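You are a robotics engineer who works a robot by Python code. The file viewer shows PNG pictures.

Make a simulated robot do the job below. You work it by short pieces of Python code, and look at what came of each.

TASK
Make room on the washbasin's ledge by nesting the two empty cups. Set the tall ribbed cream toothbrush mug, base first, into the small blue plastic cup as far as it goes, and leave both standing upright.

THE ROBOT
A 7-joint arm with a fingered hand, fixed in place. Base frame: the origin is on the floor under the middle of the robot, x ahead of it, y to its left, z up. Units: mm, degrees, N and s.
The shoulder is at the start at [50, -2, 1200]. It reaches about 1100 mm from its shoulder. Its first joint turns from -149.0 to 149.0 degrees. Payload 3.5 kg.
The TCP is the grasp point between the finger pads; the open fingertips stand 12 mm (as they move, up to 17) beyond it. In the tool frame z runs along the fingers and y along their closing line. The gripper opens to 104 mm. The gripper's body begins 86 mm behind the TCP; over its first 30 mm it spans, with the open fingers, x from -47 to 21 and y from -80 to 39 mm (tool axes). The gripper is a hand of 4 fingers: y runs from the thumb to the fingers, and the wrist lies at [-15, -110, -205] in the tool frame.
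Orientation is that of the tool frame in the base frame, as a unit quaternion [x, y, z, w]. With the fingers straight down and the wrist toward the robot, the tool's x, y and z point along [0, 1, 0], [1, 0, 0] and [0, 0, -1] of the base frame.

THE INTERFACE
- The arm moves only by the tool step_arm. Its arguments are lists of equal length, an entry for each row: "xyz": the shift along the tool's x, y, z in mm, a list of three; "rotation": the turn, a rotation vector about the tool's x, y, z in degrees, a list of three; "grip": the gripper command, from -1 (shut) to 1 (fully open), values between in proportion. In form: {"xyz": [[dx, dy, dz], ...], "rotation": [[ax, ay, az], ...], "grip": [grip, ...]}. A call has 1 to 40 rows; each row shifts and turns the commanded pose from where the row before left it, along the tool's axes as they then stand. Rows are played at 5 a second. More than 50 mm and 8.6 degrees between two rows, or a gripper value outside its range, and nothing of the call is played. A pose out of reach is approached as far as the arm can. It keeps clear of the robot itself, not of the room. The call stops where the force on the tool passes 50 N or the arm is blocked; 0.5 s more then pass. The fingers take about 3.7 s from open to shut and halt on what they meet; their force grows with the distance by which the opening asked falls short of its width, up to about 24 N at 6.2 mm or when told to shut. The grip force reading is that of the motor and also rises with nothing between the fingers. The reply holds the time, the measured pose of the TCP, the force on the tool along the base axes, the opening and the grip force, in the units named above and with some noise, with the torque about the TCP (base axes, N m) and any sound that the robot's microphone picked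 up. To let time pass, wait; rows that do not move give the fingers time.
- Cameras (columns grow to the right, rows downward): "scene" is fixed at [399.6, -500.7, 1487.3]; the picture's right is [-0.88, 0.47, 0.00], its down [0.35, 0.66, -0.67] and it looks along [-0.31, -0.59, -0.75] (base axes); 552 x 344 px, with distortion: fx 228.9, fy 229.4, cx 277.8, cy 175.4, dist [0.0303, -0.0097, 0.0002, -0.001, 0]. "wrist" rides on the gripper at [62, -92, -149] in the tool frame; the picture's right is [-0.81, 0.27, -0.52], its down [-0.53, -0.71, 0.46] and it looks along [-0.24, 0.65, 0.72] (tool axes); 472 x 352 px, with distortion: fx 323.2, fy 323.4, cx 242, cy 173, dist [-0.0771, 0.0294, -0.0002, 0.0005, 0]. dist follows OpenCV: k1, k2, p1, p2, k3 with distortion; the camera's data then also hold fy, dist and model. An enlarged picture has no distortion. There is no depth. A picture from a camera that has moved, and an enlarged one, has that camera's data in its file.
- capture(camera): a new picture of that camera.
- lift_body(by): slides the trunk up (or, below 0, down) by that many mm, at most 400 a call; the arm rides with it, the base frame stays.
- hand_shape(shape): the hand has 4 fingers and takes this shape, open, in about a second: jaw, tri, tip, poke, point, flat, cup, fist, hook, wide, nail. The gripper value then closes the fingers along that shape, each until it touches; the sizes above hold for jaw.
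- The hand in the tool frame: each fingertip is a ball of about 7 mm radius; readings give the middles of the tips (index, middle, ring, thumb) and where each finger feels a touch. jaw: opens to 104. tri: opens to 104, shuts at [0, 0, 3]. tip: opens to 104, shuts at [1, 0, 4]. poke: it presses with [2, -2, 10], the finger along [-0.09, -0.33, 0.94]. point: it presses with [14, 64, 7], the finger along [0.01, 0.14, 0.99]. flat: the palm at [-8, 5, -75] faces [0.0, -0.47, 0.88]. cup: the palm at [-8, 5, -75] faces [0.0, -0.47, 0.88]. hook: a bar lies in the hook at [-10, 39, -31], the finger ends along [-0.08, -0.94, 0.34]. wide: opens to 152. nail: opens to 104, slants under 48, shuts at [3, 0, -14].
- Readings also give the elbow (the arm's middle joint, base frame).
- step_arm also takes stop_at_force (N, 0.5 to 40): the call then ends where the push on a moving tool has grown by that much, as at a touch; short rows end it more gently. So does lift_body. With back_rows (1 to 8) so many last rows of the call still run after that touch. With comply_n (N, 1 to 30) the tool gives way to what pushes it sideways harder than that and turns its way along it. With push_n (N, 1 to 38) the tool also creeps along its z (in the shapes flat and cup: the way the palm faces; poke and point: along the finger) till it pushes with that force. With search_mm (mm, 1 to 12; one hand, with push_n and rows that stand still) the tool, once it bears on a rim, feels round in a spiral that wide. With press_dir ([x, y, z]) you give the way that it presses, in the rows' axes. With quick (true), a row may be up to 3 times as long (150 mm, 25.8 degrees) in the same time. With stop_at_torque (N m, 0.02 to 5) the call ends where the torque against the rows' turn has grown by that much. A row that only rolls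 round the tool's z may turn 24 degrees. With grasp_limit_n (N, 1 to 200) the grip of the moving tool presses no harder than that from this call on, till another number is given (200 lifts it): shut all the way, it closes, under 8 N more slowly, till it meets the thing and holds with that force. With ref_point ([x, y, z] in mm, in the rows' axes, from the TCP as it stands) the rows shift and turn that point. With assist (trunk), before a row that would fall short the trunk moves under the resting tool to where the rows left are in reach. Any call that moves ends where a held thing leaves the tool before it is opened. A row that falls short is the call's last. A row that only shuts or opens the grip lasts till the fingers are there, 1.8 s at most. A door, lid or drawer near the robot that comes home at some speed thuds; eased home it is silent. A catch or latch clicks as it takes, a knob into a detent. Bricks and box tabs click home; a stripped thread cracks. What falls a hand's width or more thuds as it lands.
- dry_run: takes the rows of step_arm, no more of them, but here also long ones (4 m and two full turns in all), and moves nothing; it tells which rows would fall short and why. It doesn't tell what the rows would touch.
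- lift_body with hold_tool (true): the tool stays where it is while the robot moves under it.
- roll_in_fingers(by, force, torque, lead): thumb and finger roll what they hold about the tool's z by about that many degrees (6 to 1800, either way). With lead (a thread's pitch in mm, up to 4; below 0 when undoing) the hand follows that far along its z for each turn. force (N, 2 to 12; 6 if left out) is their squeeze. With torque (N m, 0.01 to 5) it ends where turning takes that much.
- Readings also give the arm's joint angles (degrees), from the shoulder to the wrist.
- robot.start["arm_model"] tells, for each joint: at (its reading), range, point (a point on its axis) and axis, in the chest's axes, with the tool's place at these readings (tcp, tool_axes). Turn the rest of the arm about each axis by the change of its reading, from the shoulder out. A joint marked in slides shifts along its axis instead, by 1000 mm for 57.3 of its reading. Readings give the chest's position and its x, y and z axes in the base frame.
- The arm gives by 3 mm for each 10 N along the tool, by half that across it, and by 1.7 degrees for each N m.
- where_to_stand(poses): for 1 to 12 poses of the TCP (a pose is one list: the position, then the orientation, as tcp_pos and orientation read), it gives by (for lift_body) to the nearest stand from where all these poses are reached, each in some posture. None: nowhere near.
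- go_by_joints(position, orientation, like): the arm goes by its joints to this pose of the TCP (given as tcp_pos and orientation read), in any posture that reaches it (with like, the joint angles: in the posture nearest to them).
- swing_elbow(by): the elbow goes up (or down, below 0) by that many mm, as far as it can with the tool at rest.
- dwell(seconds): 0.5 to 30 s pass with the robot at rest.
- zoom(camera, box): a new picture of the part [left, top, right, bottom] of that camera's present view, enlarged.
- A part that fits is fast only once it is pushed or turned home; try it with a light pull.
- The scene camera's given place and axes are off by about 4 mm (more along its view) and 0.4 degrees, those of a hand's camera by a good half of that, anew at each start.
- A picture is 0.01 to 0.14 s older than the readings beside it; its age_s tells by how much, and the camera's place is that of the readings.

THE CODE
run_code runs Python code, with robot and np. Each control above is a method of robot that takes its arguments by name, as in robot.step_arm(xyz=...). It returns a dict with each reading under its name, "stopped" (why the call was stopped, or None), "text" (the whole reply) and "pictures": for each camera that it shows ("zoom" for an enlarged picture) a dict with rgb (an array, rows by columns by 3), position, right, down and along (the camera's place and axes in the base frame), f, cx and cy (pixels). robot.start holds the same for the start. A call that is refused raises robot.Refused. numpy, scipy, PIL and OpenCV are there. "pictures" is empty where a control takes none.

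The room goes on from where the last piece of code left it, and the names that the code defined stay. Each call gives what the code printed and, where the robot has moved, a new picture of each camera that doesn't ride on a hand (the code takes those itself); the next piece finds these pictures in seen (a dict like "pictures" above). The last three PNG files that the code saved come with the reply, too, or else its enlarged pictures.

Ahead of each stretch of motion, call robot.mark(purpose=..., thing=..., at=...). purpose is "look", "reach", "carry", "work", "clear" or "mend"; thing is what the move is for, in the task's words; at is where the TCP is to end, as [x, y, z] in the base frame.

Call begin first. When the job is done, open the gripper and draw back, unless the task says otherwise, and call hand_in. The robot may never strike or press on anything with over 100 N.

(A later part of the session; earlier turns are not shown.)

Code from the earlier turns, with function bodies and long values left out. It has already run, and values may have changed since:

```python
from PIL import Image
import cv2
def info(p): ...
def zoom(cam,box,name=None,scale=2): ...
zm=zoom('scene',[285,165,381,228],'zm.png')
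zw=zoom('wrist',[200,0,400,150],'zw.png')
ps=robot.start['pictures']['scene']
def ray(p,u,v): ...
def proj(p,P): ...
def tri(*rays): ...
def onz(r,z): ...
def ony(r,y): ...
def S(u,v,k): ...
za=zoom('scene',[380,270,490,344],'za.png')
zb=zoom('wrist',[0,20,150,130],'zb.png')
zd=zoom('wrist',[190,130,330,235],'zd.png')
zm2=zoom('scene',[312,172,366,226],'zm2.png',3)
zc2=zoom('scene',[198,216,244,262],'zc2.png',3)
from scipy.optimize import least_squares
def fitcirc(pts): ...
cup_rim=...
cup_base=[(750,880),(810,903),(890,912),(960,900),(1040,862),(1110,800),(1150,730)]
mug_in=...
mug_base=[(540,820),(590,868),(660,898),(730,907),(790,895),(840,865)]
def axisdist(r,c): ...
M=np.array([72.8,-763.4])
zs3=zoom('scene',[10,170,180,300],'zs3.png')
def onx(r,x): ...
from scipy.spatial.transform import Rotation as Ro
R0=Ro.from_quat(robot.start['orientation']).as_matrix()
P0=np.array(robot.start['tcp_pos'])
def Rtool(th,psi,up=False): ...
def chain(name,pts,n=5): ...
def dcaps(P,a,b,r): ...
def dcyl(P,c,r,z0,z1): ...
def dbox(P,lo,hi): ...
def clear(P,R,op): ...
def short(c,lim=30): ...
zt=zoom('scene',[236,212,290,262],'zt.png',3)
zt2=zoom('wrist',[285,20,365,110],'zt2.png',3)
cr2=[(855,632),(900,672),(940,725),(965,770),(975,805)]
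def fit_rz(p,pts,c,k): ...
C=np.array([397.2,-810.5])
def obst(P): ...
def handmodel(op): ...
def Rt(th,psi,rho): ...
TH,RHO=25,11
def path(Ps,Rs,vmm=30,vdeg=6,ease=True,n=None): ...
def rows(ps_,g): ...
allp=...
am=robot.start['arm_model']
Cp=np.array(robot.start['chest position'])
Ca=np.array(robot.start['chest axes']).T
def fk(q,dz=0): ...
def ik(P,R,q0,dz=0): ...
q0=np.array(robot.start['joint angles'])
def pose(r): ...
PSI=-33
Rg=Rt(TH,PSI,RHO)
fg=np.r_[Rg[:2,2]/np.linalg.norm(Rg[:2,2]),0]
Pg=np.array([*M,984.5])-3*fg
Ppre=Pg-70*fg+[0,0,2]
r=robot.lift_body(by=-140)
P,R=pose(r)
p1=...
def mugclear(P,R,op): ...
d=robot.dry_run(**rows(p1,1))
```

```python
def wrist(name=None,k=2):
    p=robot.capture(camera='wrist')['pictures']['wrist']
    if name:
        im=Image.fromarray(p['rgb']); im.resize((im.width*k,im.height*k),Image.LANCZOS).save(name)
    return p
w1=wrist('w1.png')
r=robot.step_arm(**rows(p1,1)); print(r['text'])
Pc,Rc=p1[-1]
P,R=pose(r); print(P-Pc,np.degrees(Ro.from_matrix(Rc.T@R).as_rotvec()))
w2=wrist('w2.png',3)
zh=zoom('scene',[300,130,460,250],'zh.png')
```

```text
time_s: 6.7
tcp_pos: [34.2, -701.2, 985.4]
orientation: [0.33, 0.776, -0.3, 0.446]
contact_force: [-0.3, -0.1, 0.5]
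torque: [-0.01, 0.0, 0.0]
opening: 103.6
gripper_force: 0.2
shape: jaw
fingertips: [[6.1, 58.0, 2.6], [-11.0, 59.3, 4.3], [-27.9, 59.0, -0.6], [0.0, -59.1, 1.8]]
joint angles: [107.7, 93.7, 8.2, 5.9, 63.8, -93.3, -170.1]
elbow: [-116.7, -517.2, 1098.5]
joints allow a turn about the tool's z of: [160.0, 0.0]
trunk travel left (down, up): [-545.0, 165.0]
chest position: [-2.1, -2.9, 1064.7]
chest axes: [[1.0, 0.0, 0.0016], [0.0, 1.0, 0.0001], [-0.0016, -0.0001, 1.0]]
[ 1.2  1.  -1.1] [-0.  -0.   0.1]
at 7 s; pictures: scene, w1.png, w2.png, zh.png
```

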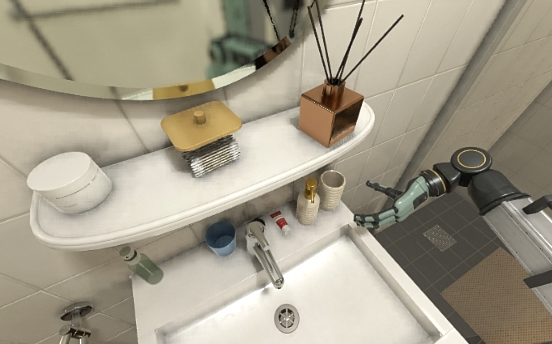

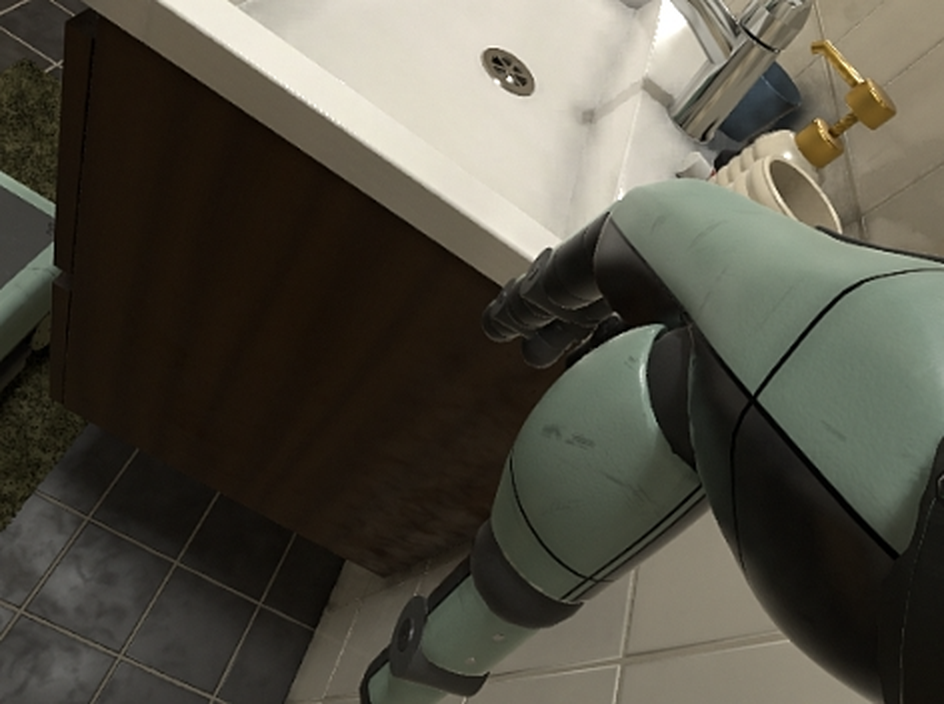

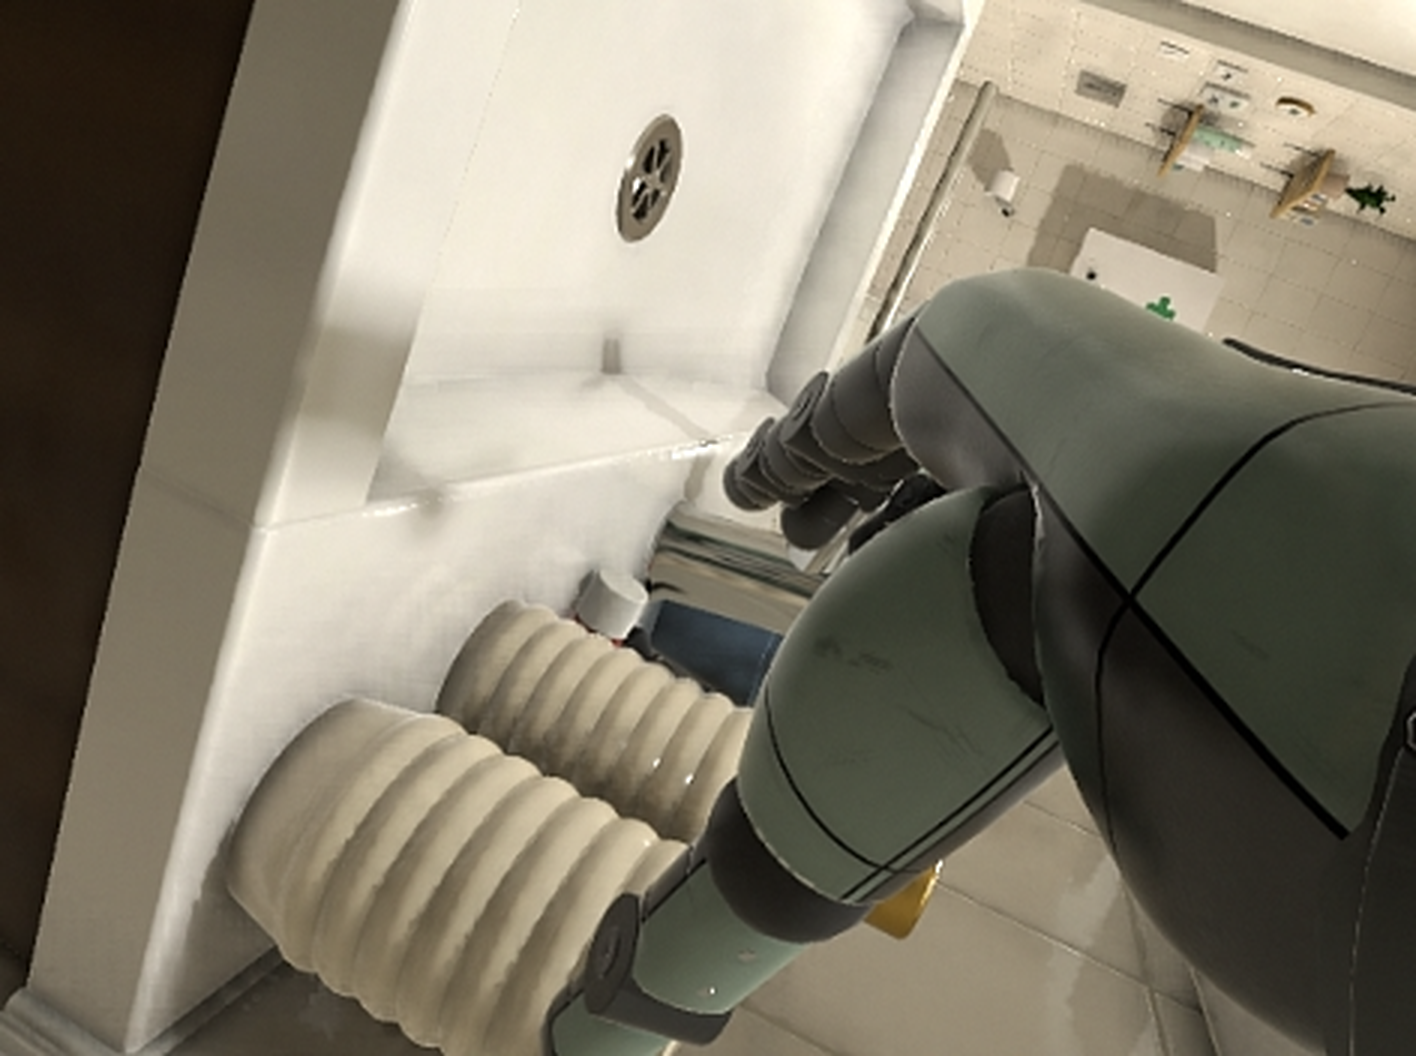

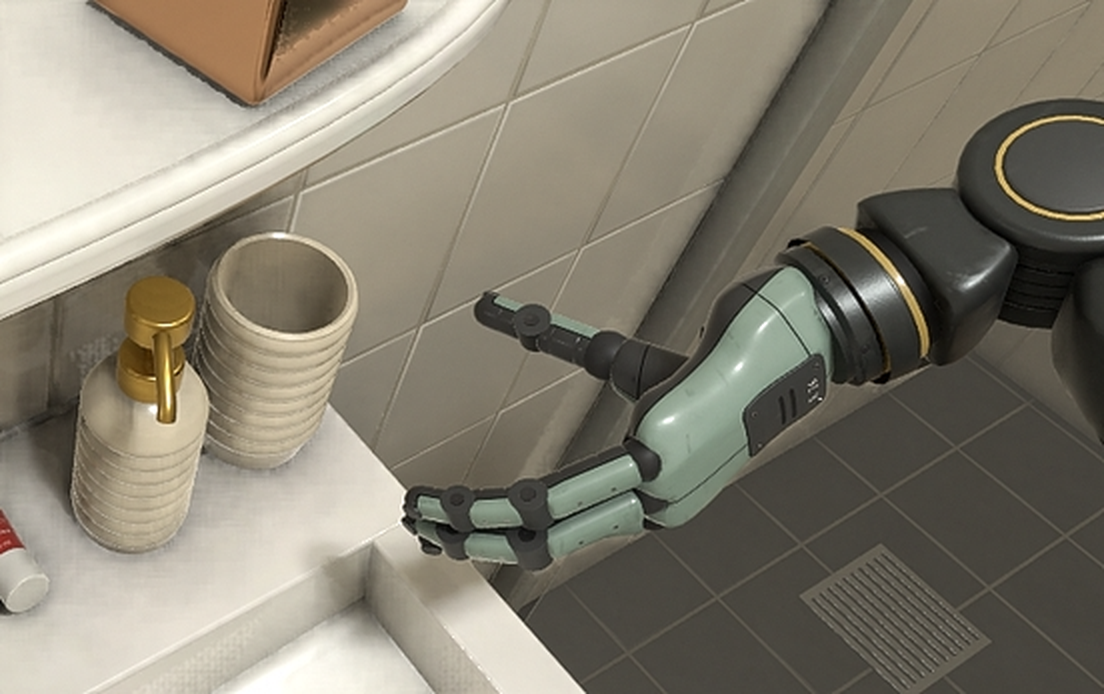

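```python
def circ(c,r,z,n=60):
    a=np.linspace(0,2*np.pi,n); return np.c_[c[0]+r*np.cos(a),c[1]+r*np.sin(a),np.full(n,z)]
def over(p,curves,name,k=3,pts=[]):
    im=cv2.resize(p['rgb'],None,fx=k,fy=k,interpolation=cv2.INTER_CUBIC)
    for cv_ in curves:
        uv=(proj(p,cv_)+.5)*k-.5
        for u,v in uv:
            if abs(u)<5000 and abs(v)<5000: cv2.circle(im,(int(round(u)),int(round(v))),1,(255,0,0),-1)
    for P_,r_ in pts:
        u,v=(proj(p,P_)[0]+.5)*k-.5; d=(P_-p['position'])@p['along']
        if d>10: cv2.circle(im,(int(u),int(v)),int(r_*p['f']*k/d),(0,255,255),1)
    Image.fromarray(im).save(name)
print([axisdist(ray(w2,*S(u,v,3)),M) for u,v in [(350,699),(400,707),(440,715),(485,738),(520,757),(558,778),(598,800),(640,822),(680,842)]])
print([axisdist(ray(w2,*S(u,v,3)),M) for u,v in [(230,888),(260,925),(292,962),(335,992),(378,1018),(420,1047)]])
print('seam',tri(ray(w2,*S(260,529,3)),ray(zd,*S(334,431,2))),tri(ray(w2,*S(260,529,3)),ray(zm,*S(815,588,2))))
print('seam in',tri(ray(w2,*S(366,501,3)),ray(zd,*S(369,326,2))),tri(ray(w2,*S(366,501,3)),ray(zm,*S(720,641,2))))
print('drain',tri(ray(w2,*S(650,177,3)),ray(zw,*S(105,391,2)),ray(w1,*S(508,71,2))))
over(w2,[circ(M,29.2,894),circ(M,35.1,915.6),circ(M,34,1009),circ(C,37.6,959),circ(C,30.5,893)],'o1.png')
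zh2=zoom('scene',[345,130,530,250])
n,H=handmodel(104)
over(zh2,[],'o2.png',3,[(P+R@h[:3],h[3]) for h in H[::2]])
zw2=zoom('wrist',[60,215,240,352],'zw2.png',3)
```

```text
[(-1.6, 888.5), (2.8, 901.9), (6.0, 912.7), (6.3, 926.6), (6.3, 937.3), (6.2, 948.7), (6.1, 960.5), (6.2, 972.5), (6.5, 983.6)]
[(-54.2, 894.1), (-57.3, 906.2), (-60.1, 918.3), (-60.6, 931.0), (-60.3, 942.7), (-60.8, 954.4)]
seam (array([  31.6, -710.9,  880. ]), [2.0484311626184213, 2.0484311626186047]) (array([  20. , -708.1,  888.4]), [0.7751703638145067, 0.7751703638146943])
seam in (array([  67.9, -709.6,  879.1]), [1.158221264338006, 1.1582212643377894]) (array([  53.7, -706.6,  888.4]), [1.537235099575502, 1.5372350995757573])
drain (array([ 349. , -594.2,  802.9]), [1.6365338715996947, 1.1085950361910604, 1.3956323791532435])
at 7 s; pictures: o1.png, o2.png, zw2.png
```

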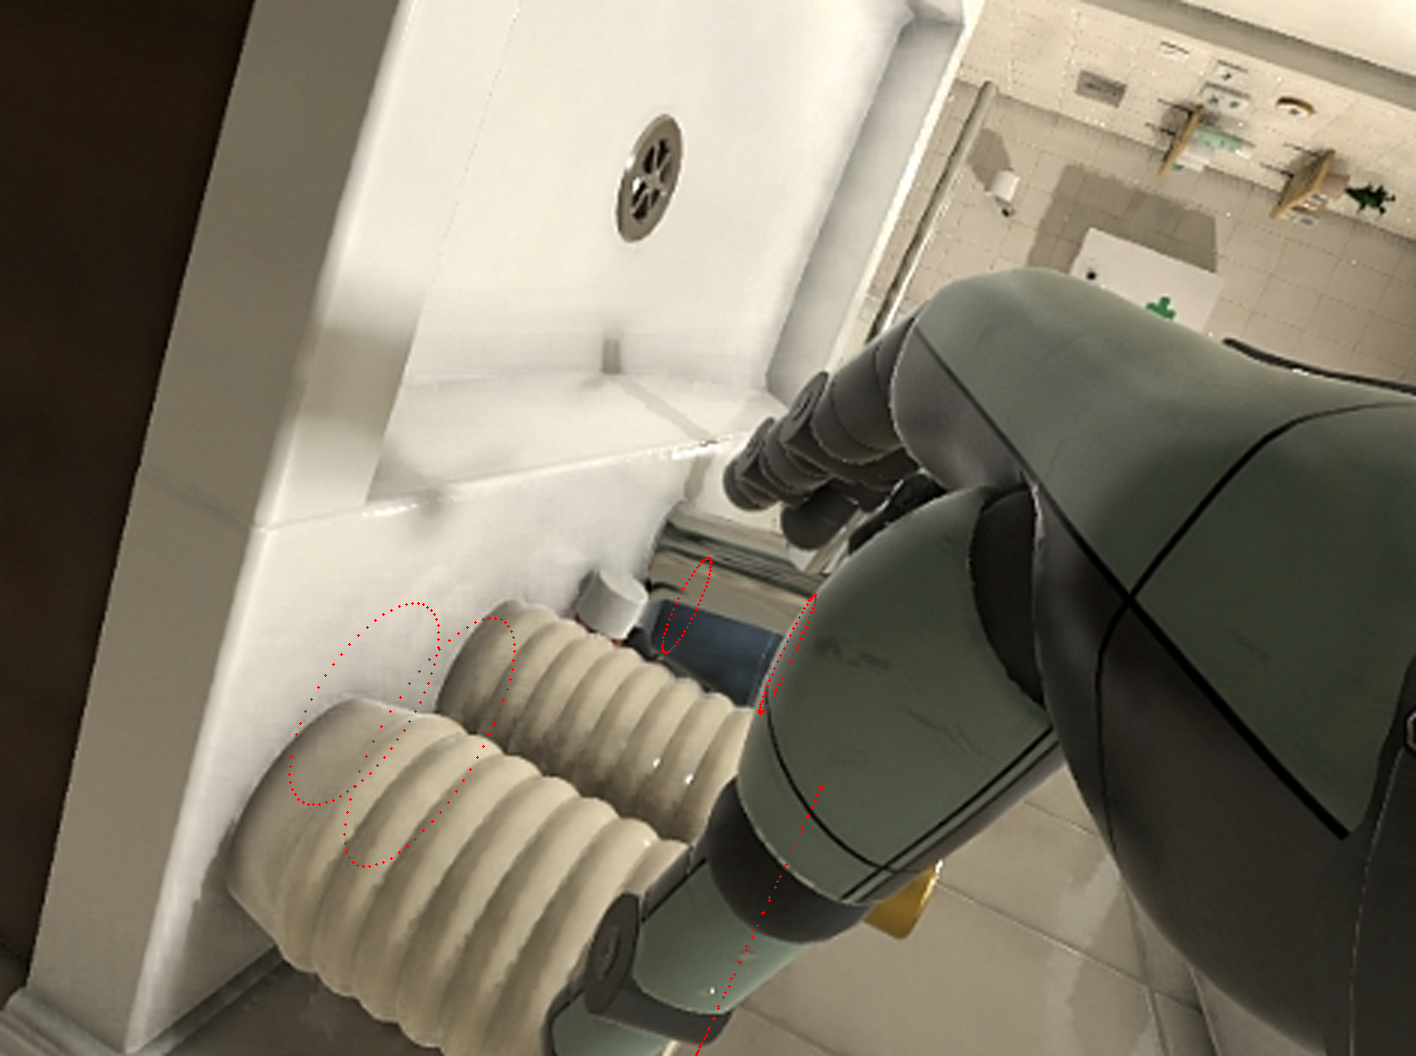

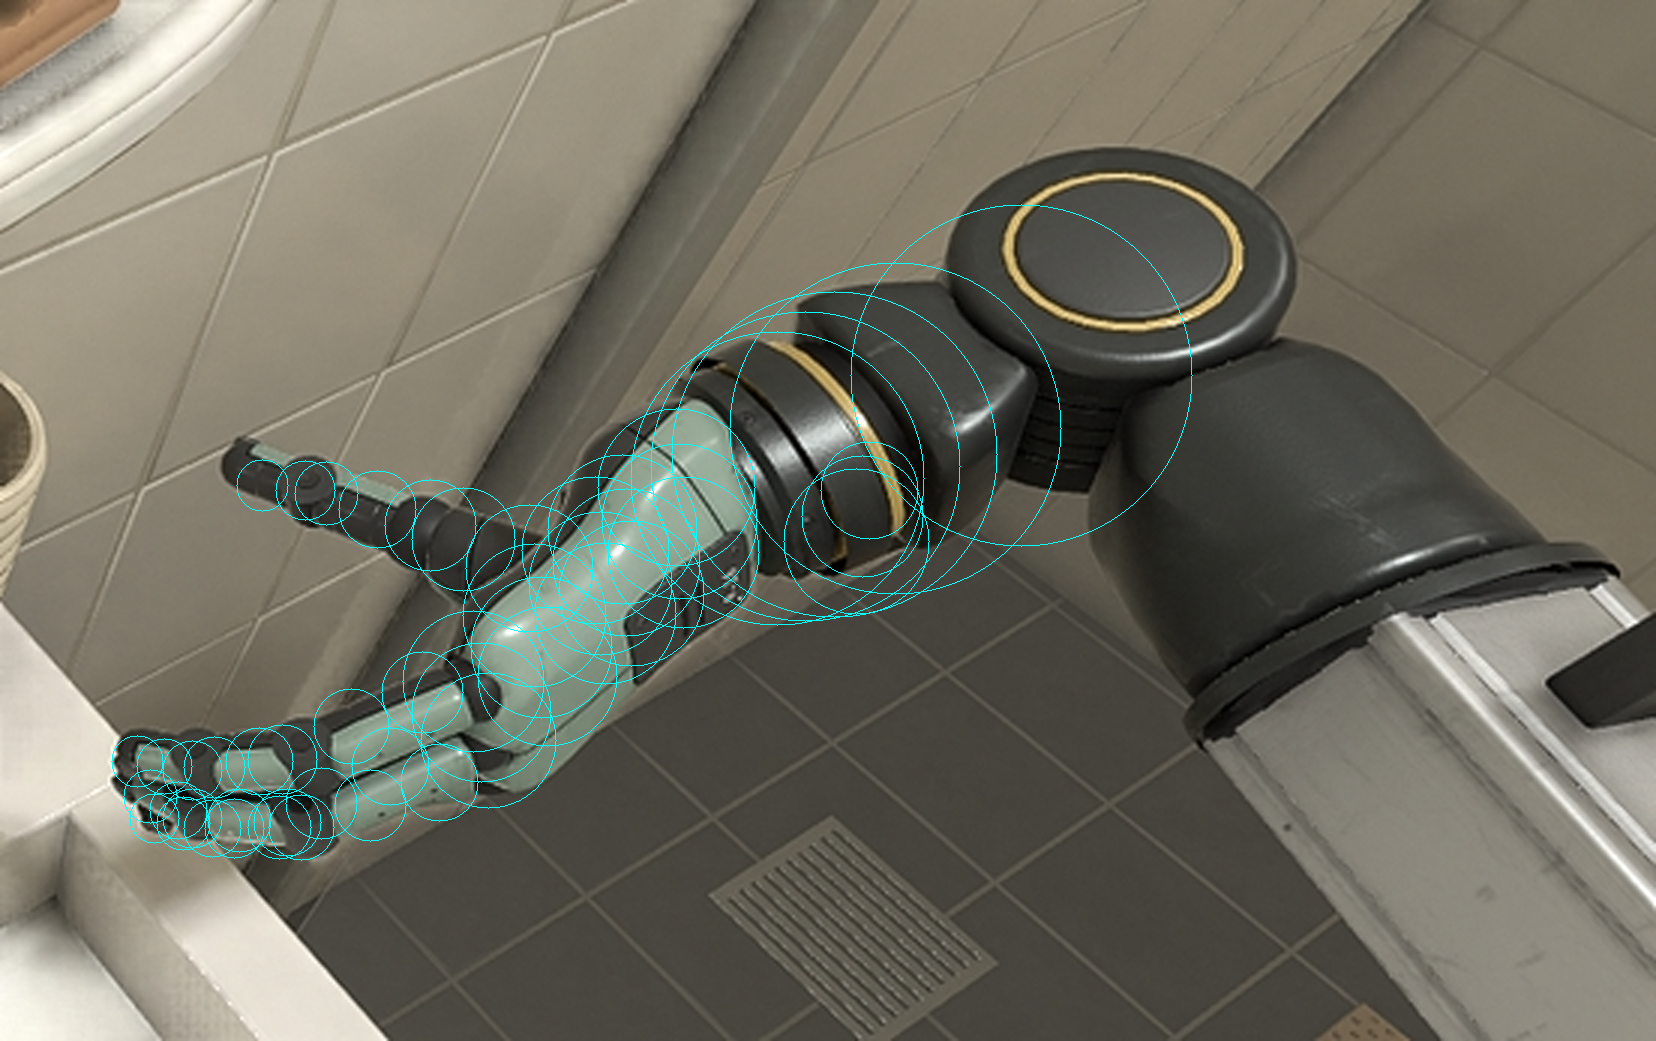

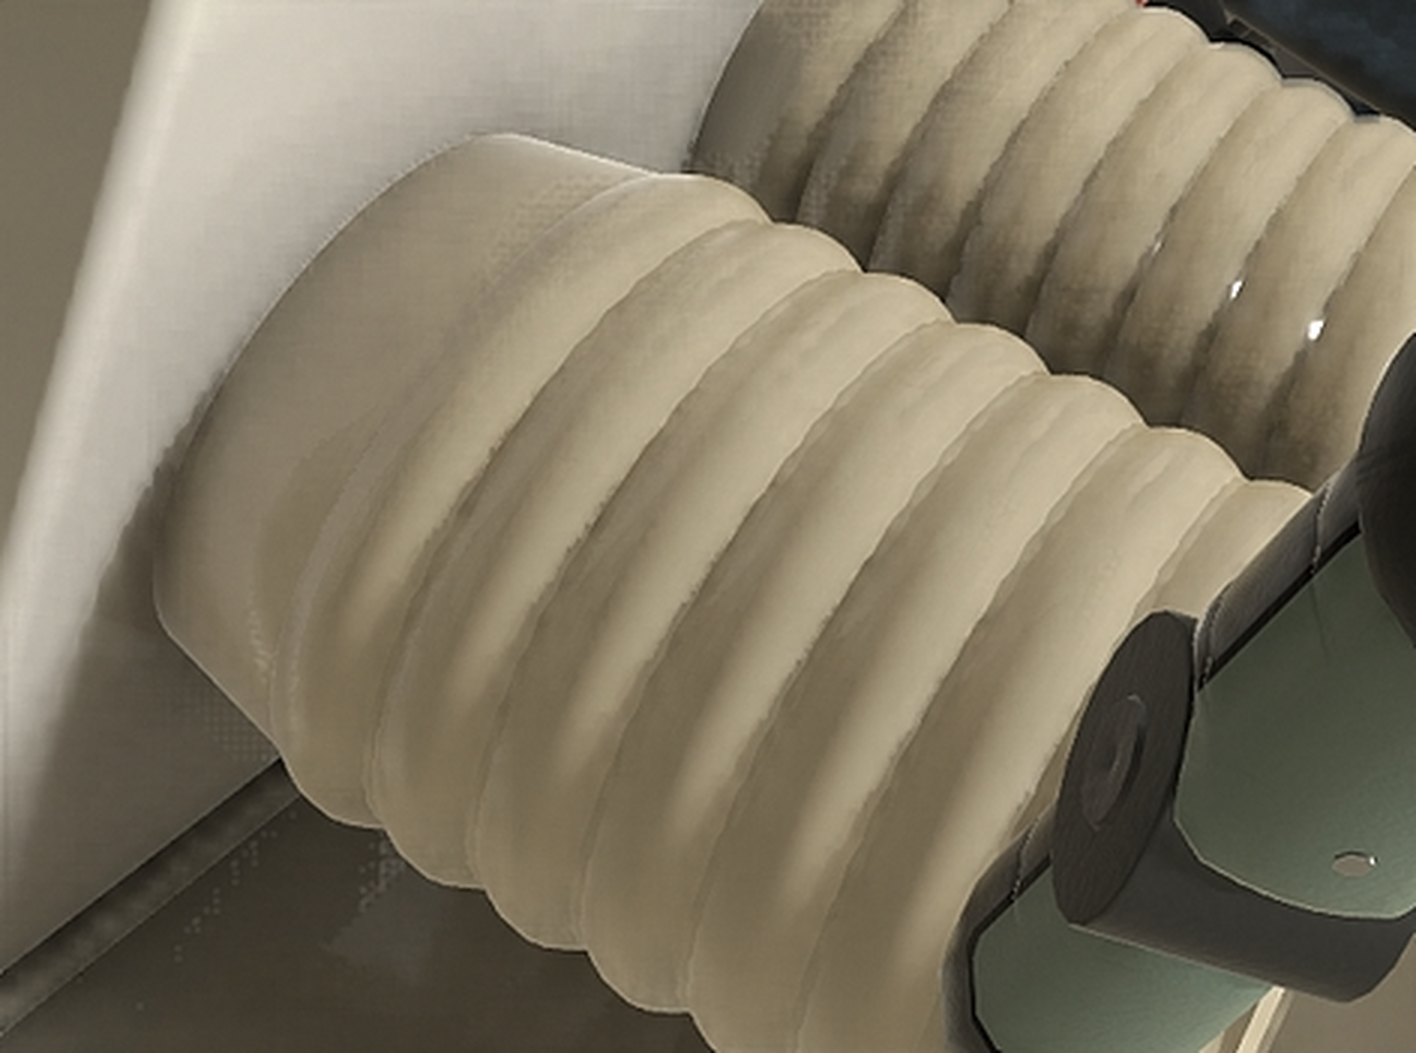

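```python
zm3=zoom('scene',[304,162,358,216])
over(zm3,[circ(M,29.2,895),circ(M,34,1009),circ([154.7,-781.4],28.4,895)],'zm3.png')
zc3=zoom('scene',[198,216,244,262])
over(zc3,[circ(C,37.6,959),circ(C,30.5,895)],'zc3.png',2)
s1=robot.capture(camera='scene')['pictures']['scene']
df=np.abs(s1['rgb'].astype(int)-ps['rgb'].astype(int)).clip(0,80)*3
Image.fromarray(df.astype('uint8')).resize((1104,688)).save('df.png')
```

```text
at 7 s; pictures: zm3.png, zc3.png, df.png
```

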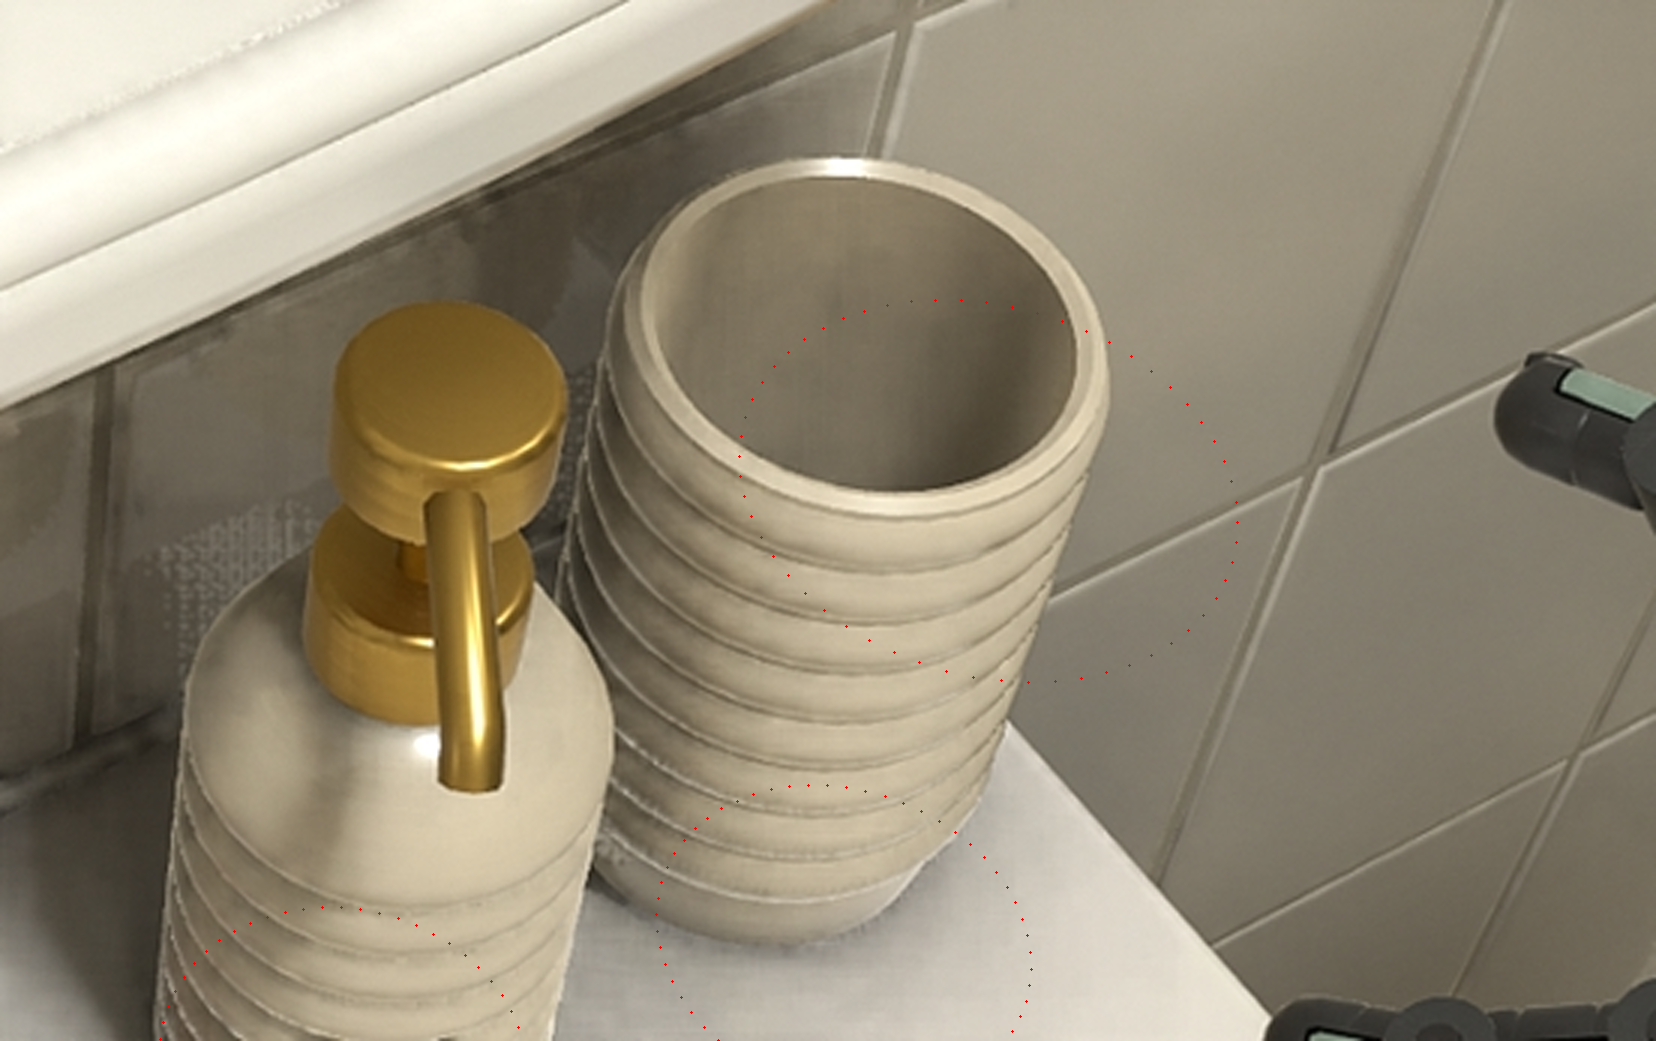

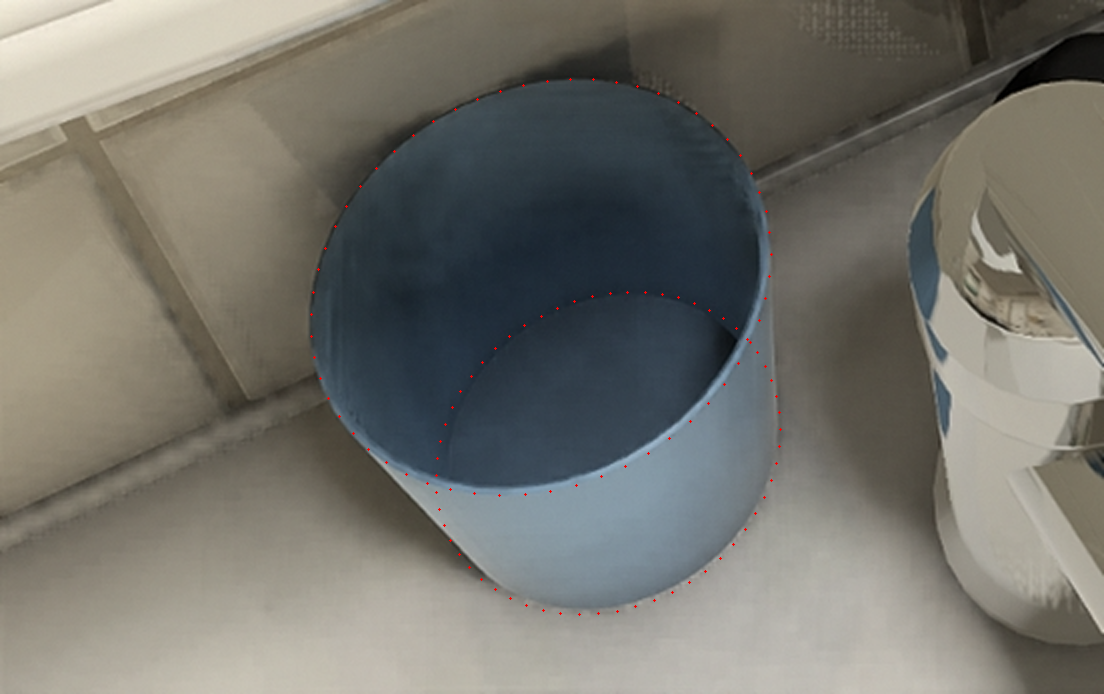

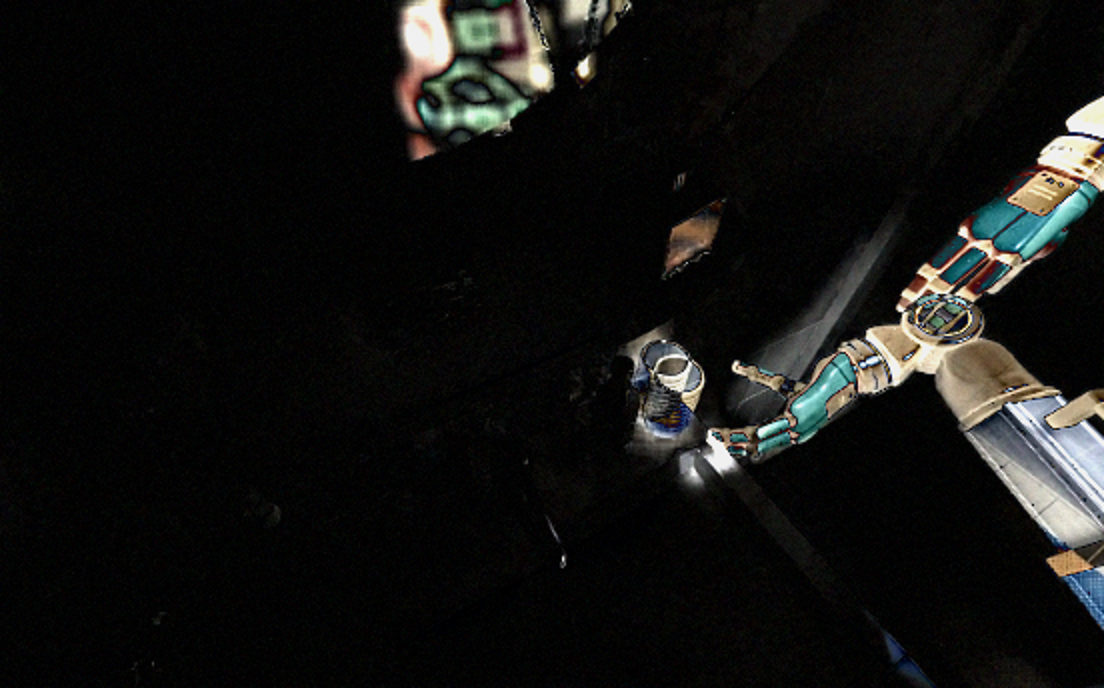

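```python
mug_in3=[(654,310),(672,245),(735,195),(830,177),(930,195),(1015,248),(1065,310),(1077,365),(1058,425),(1000,472),(905,492),(815,478),(740,442),(680,380)]
mug_base3=[(600,885),(650,918),(710,938),(770,944),(830,936),(880,910)]
for z in (890,895): print('mbase',z,fitcirc([onz(ray(zm3,*S(u,v,3)),z) for u,v in mug_base3]))
for z in (1000,1005,1009): print('mrim',z,fitcirc([onz(ray(zm3,*S(u,v,3)),z) for u,v in mug_in3]))
up=[(725,181),(820,230),(910,282),(1005,333),(1105,385),(1205,437)]
lo=[(320,812),(420,872),(520,935),(622,998)]
for M2 in ([70,-791],[67,-794]):
  print([axisdist(ray(zw2,*S(u,v,3)),np.array(M2)) for u,v in up+lo+[(500,134),(655,174),(160,620),(272,740)]])
tipsW=[(P+R@np.array(t),7) for t in r['fingertips']]
za1=zoom('scene',[345,172,400,232]); over(za1,[],'t1.png',3,tipsW)
za2=zoom('wrist',[225,115,325,200]); over(za2,[],'t2.png',2,tipsW)
za3=zoom('wrist',[30,130,150,220],'t3.png',2)
```

```text
mbase 890 (array([  66.5, -799.4,   32.9]), np.float64(0.19510262029906045))
mbase 895 (array([  69.2, -796.9,   32.6]), np.float64(0.19346940810131485))
mrim 1000 (array([  64.3, -799.7,   30.3]), np.float64(0.727034739289742))
mrim 1005 (array([  67.7, -796.6,   30. ]), np.float64(0.719574912266232))
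mrim 1009 (array([  70.5, -794.2,   29.7]), np.float64(0.7136070510167691))
[(31.4, 910.8), (31.6, 923.3), (31.2, 935.2), (31.2, 947.3), (31.4, 959.7), (31.5, 971.9), (-39.9, 912.4), (-39.7, 924.4), (-39.7, 936.3), (-39.7, 948.1), (24.4, 884.5), (28.5, 903.1), (-33.3, 885.8), (-36.9, 903.6)]
[(35.5, 911.2), (35.7, 923.6), (35.3, 935.5), (35.4, 947.5), (35.5, 959.9), (35.7, 972.1), (-35.7, 912.3), (-35.5, 924.3), (-35.5, 936.2), (-35.4, 948.1), (28.5, 885.0), (32.6, 903.5), (-29.0, 885.8), (-32.7, 903.6)]
at 7 s; pictures: t1.png, t2.png, t3.png
```

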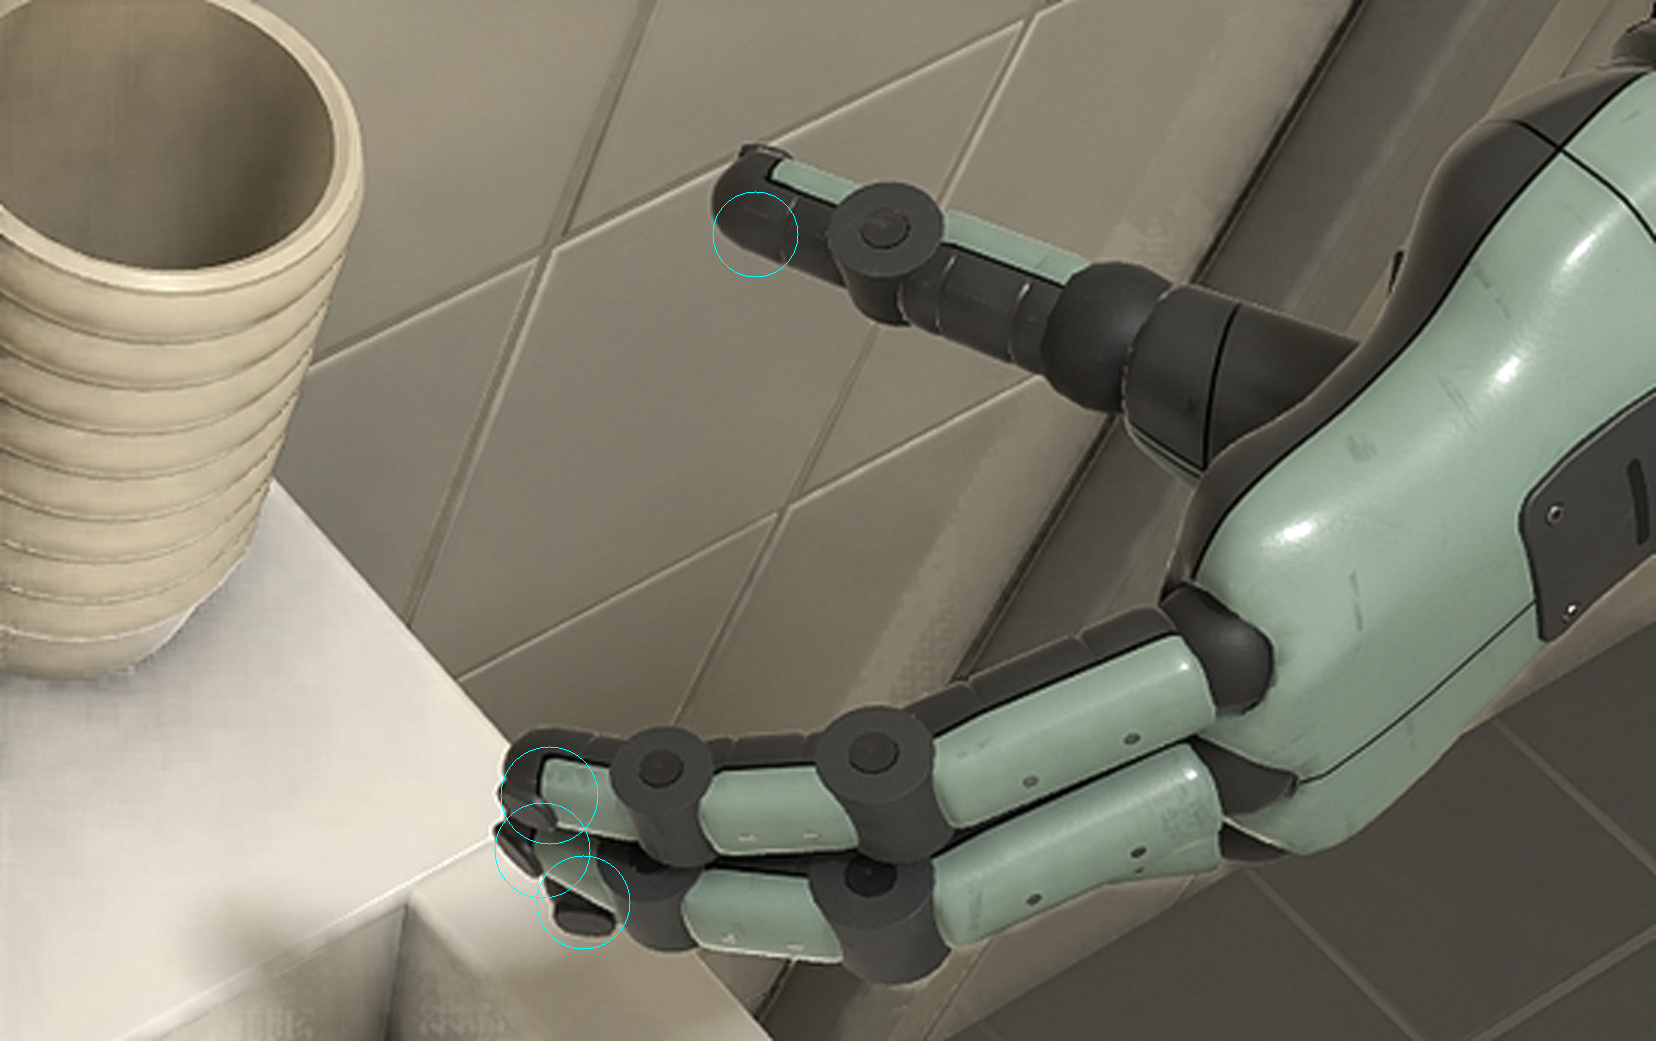

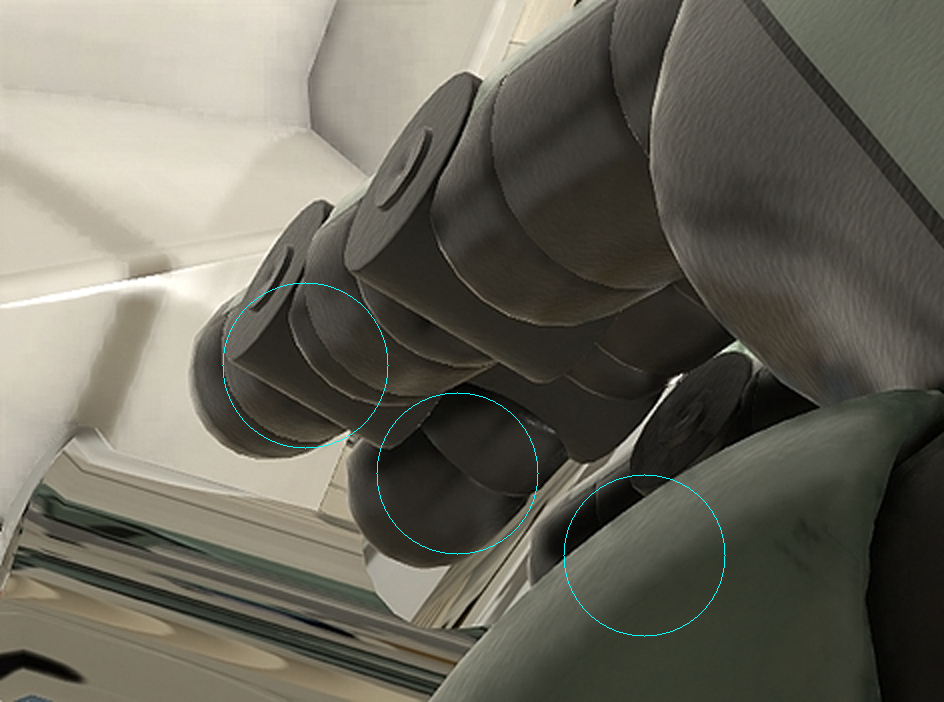

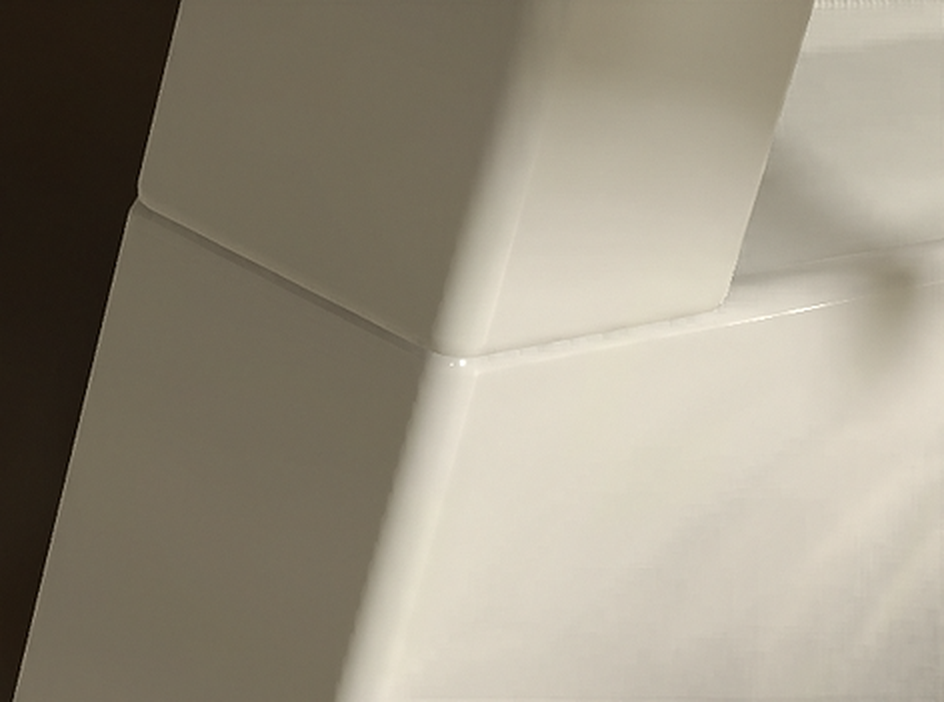

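```python
zh0=zoom('scene',[430,40,552,180])
Ppre_m,Rpre_m=P.copy(),R.copy()
ft=np.array(r['fingertips'])
def corr(p,e):
    B=np.stack([p['right'],p['down'],p['along']],1); B2=B@Ro.from_rotvec(np.radians(e[3:])).as_matrix()
    q=dict(p); q['position']=np.array(p['position'])+B@e[:3]; q['right'],q['down'],q['along']=B2.T; return q
isS=lambda p: abs(p['position'][2]-1487.3)<1
known=[(za2,2,(276,375),P+R@ft[0],.4),(za2,2,(432,484),P+R@ft[1],.4),(za1,3,(760,202),P+R@ft[3],1),(za1,3,(550,775),P+R@ft[2],1),
       (zh0,3,(966,911),P0+R0@ft[0],1.5),(zh0,3,(862,838),P0+R0@ft[2],1.5)]
tracks={'sfo':[(za,2,(722,533)),(zb,2,(393,394))],'sfi':[(za,2,(624,611)),(zb,2,(488,321))],
 'sbo':[(zm,2,(815,588)),(zd,2,(334,431)),(za3,2,(458,356))],'sbi':[(zm,2,(720,641)),(zd,2,(369,326)),(za3,2,(724,308))],
 'drain':[(ps,2.5,(716,797)),(zw,2,(105,391)),(w1,2,(508,71)),(w2,3,(650,177))],
 'lever':[(zt,3,(905,751)),(zt2,3,(646,128))],'green':[(zs3,2,(683,432)),(zt2,3,(1237,28))]}
names=list(tracks)
X0=np.array([tri(*[ray(p,*S(*uv,k)) for p,k,uv in tracks[n]])[0] for n in names])
def resid(x):
    es,ew=x[:6],x[6:12]; X=x[12:].reshape(-1,3); o=[es/[2.5,2.5,4,.25,.25,.25],ew/[1.5,1.5,2.2,.15,.15,.15]]
    def e(p,k,uv,Q,s):
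        q=corr(p,es if isS(p) else ew); d=(Q-q['position'])@q['along']
        return (proj(q,Q)[0]-S(*uv,k))*d/q['f']/s
    for p,k,uv,Q,s in known: o.append(e(p,k,uv,Q,s))
    for n,Q in zip(names,X):
        for p,k,uv in tracks[n]: o.append(e(p,k,uv,Q,.7))
    return np.concatenate(o)
sol=least_squares(resid,np.r_[np.zeros(12),X0.ravel()])
np.set_printoptions(precision=2)
ES,EW=sol.x[:6],sol.x[6:12]; print(ES,EW); print(dict(zip(names,sol.x[12:].reshape(-1,3)))); print(sol.fun)
cc=lambda p: corr(p,ES if isS(p) else EW)
ZL=sol.x[12:].reshape(-1,3)[:4,2].mean()+.7; print(ZL)
print('mbase old',fitcirc([onz(ray(cc(zm2),*S(u,v,3)),ZL+1) for u,v in mug_base]))
for z in (1000,1004,1008,1012):
    c,_=fitcirc([onz(ray(cc(zm3),*S(u,v,3)),z) for u,v in mug_in3]); print(z,c,'old',fitcirc([onz(ray(cc(zm2),*S(u,v,3)),z) for u,v in mug_in])[0])
    print([axisdist(ray(cc(zw2),*S(u,v,3)),c[:2]) for u,v in [up[0],up[3],lo[0],lo[3],(500,134),(655,174),(160,620),(272,740)]])
print('near base',[onz(ray(cc(zw2),*S(u,v,3)),ZL+.5) for u,v in [(400,175),(300,260),(220,380),(165,500)]],fitcirc([onz(ray(cc(zw2),*S(u,v,3)),ZL+1) for u,v in [(470,138),(400,175),(300,260),(220,380),(165,500),(155,590)]]))
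print('cup base',fitcirc([onz(ray(cc(zc2),*S(u,v,3)),ZL+1) for u,v in cup_base]))
for z in (955,958,961):
    c,_=fitcirc([onz(ray(cc(zc2),*S(u,v,3)),z) for u,v in cup_rim]); print(z,c,[round(np.linalg.norm(onz(ray(cc(zt2),*S(u,v,3)),z)[:2]-c[:2])-c[2],1) for u,v in cr2+[(750,745),(785,793)]])
print('wall',onz(ray(cc(zc2),*S(0,785,3)),ZL+4),onz(ray(cc(zc2),*S(1140,262,3)),ZL+4),onz(ray(cc(zc2),*S(0,825,3)),ZL),onz(ray(cc(zw2),*S(100,900,3)),ZL))
```

```text
[ 0.36  1.4  -1.43 -0.01 -0.12  0.38] [ 3.38 -2.2   0.78 -0.42 -0.3   0.05]
{'sfo': array([  24.07, -400.91,  888.69]), 'sfi': array([  57.84, -401.97,  889.33]), 'sbo': array([  23.9 , -706.81,  888.63]), 'sbi': array([  57.27, -706.3 ,  888.87]), 'drain': array([ 328.38, -596.06,  812.9 ]), 'lever': array([ 327.61, -686.57, 1045.  ]), 'green': array([ 577.18, -817.87, 1042.98])}
[ 0.14  0.56 -0.36 -0.05 -0.49  1.54  2.26 -1.47  0.36 -2.83 -1.97  0.3
  0.5  -0.58  0.1  -0.96  0.08  1.99  1.08 -0.13  0.84 -0.36  1.16 -0.99
 -0.44 -0.28 -0.49 -0.36 -0.55 -0.36 -0.62 -0.45 -0.28 -0.08 -0.77  0.53
  0.65  0.29 -0.28 -0.11 -0.19  1.06  0.93 -0.46  0.    0.67 -1.28  1.24
  1.31  0.02  0.9   0.29 -0.14 -0.29 -0.31 -0.11 -0.03 -0.09 -0.09 -0.02]
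889.5791565730513
mbase old (array([  73.56, -763.17,   29.35]), np.float64(0.17403729890645536))
1000 [  67.15 -797.33   30.18] old [  69.36 -766.72   30.31]
[(39.4, 912.0), (39.3, 948.7), (-32.5, 912.9), (-32.2, 949.1), (32.4, 885.5), (36.5, 904.2), (-25.8, 886.0), (-29.5, 904.1)]
1004 [  69.88 -794.88   29.93] old [  72.08 -764.52   30.06]
[(35.9, 911.6), (35.8, 948.4), (-36.2, 912.9), (-35.8, 949.1), (28.8, 885.0), (33.0, 903.8), (-29.5, 885.9), (-33.2, 904.0)]
1008 [  72.61 -792.43   29.69] old [  74.79 -762.32   29.81]
[(32.4, 911.2), (32.3, 948.1), (-39.8, 912.8), (-39.5, 949.0), (25.3, 884.6), (29.5, 903.4), (-33.2, 885.9), (-36.8, 904.0)]
1012 [  75.35 -789.98   29.44] old [  77.51 -760.12   29.56]
[(28.9, 910.8), (28.8, 947.9), (-43.5, 912.8), (-43.2, 949.0), (21.7, 884.1), (25.9, 903.0), (-36.8, 885.8), (-40.5, 903.9)]
near base [array([  60.52, -764.05,  890.08]), array([  48.08, -769.08,  890.08]), array([  41.14, -779.78,  890.08]), array([  38.11, -792.13,  890.08])] (array([  65.92, -791.22,   28.67]), np.float64(0.6986648080815456))
cup base (array([ 399.34, -813.59,   30.63]), np.float64(0.16975934179785668))
955 [ 399.67 -812.92   38.01] [np.float64(-4.0), np.float64(-3.4), np.float64(-3.7), np.float64(-3.0), np.float64(-3.0), np.float64(1.0), np.float64(2.1)]
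958 [ 399.67 -811.15   37.8 ] [np.float64(-10.3), np.float64(-9.6), np.float64(-8.6), np.float64(-6.2), np.float64(-4.5), np.float64(6.4), np.float64(8.0)]
961 [ 399.67 -809.38   37.58] [np.float64(-16.5), np.float64(-15.7), np.float64(-12.8), np.float64(-8.4), np.float64(-4.9), np.float64(11.9), np.float64(14.1)]
wall [ 499.98 -849.56  893.58] [ 355.91 -849.92  893.58] [ 501.82 -846.95  889.58] [  47.04 -848.57  889.58]
at 7 s; pictures: 038_zoom.png
```

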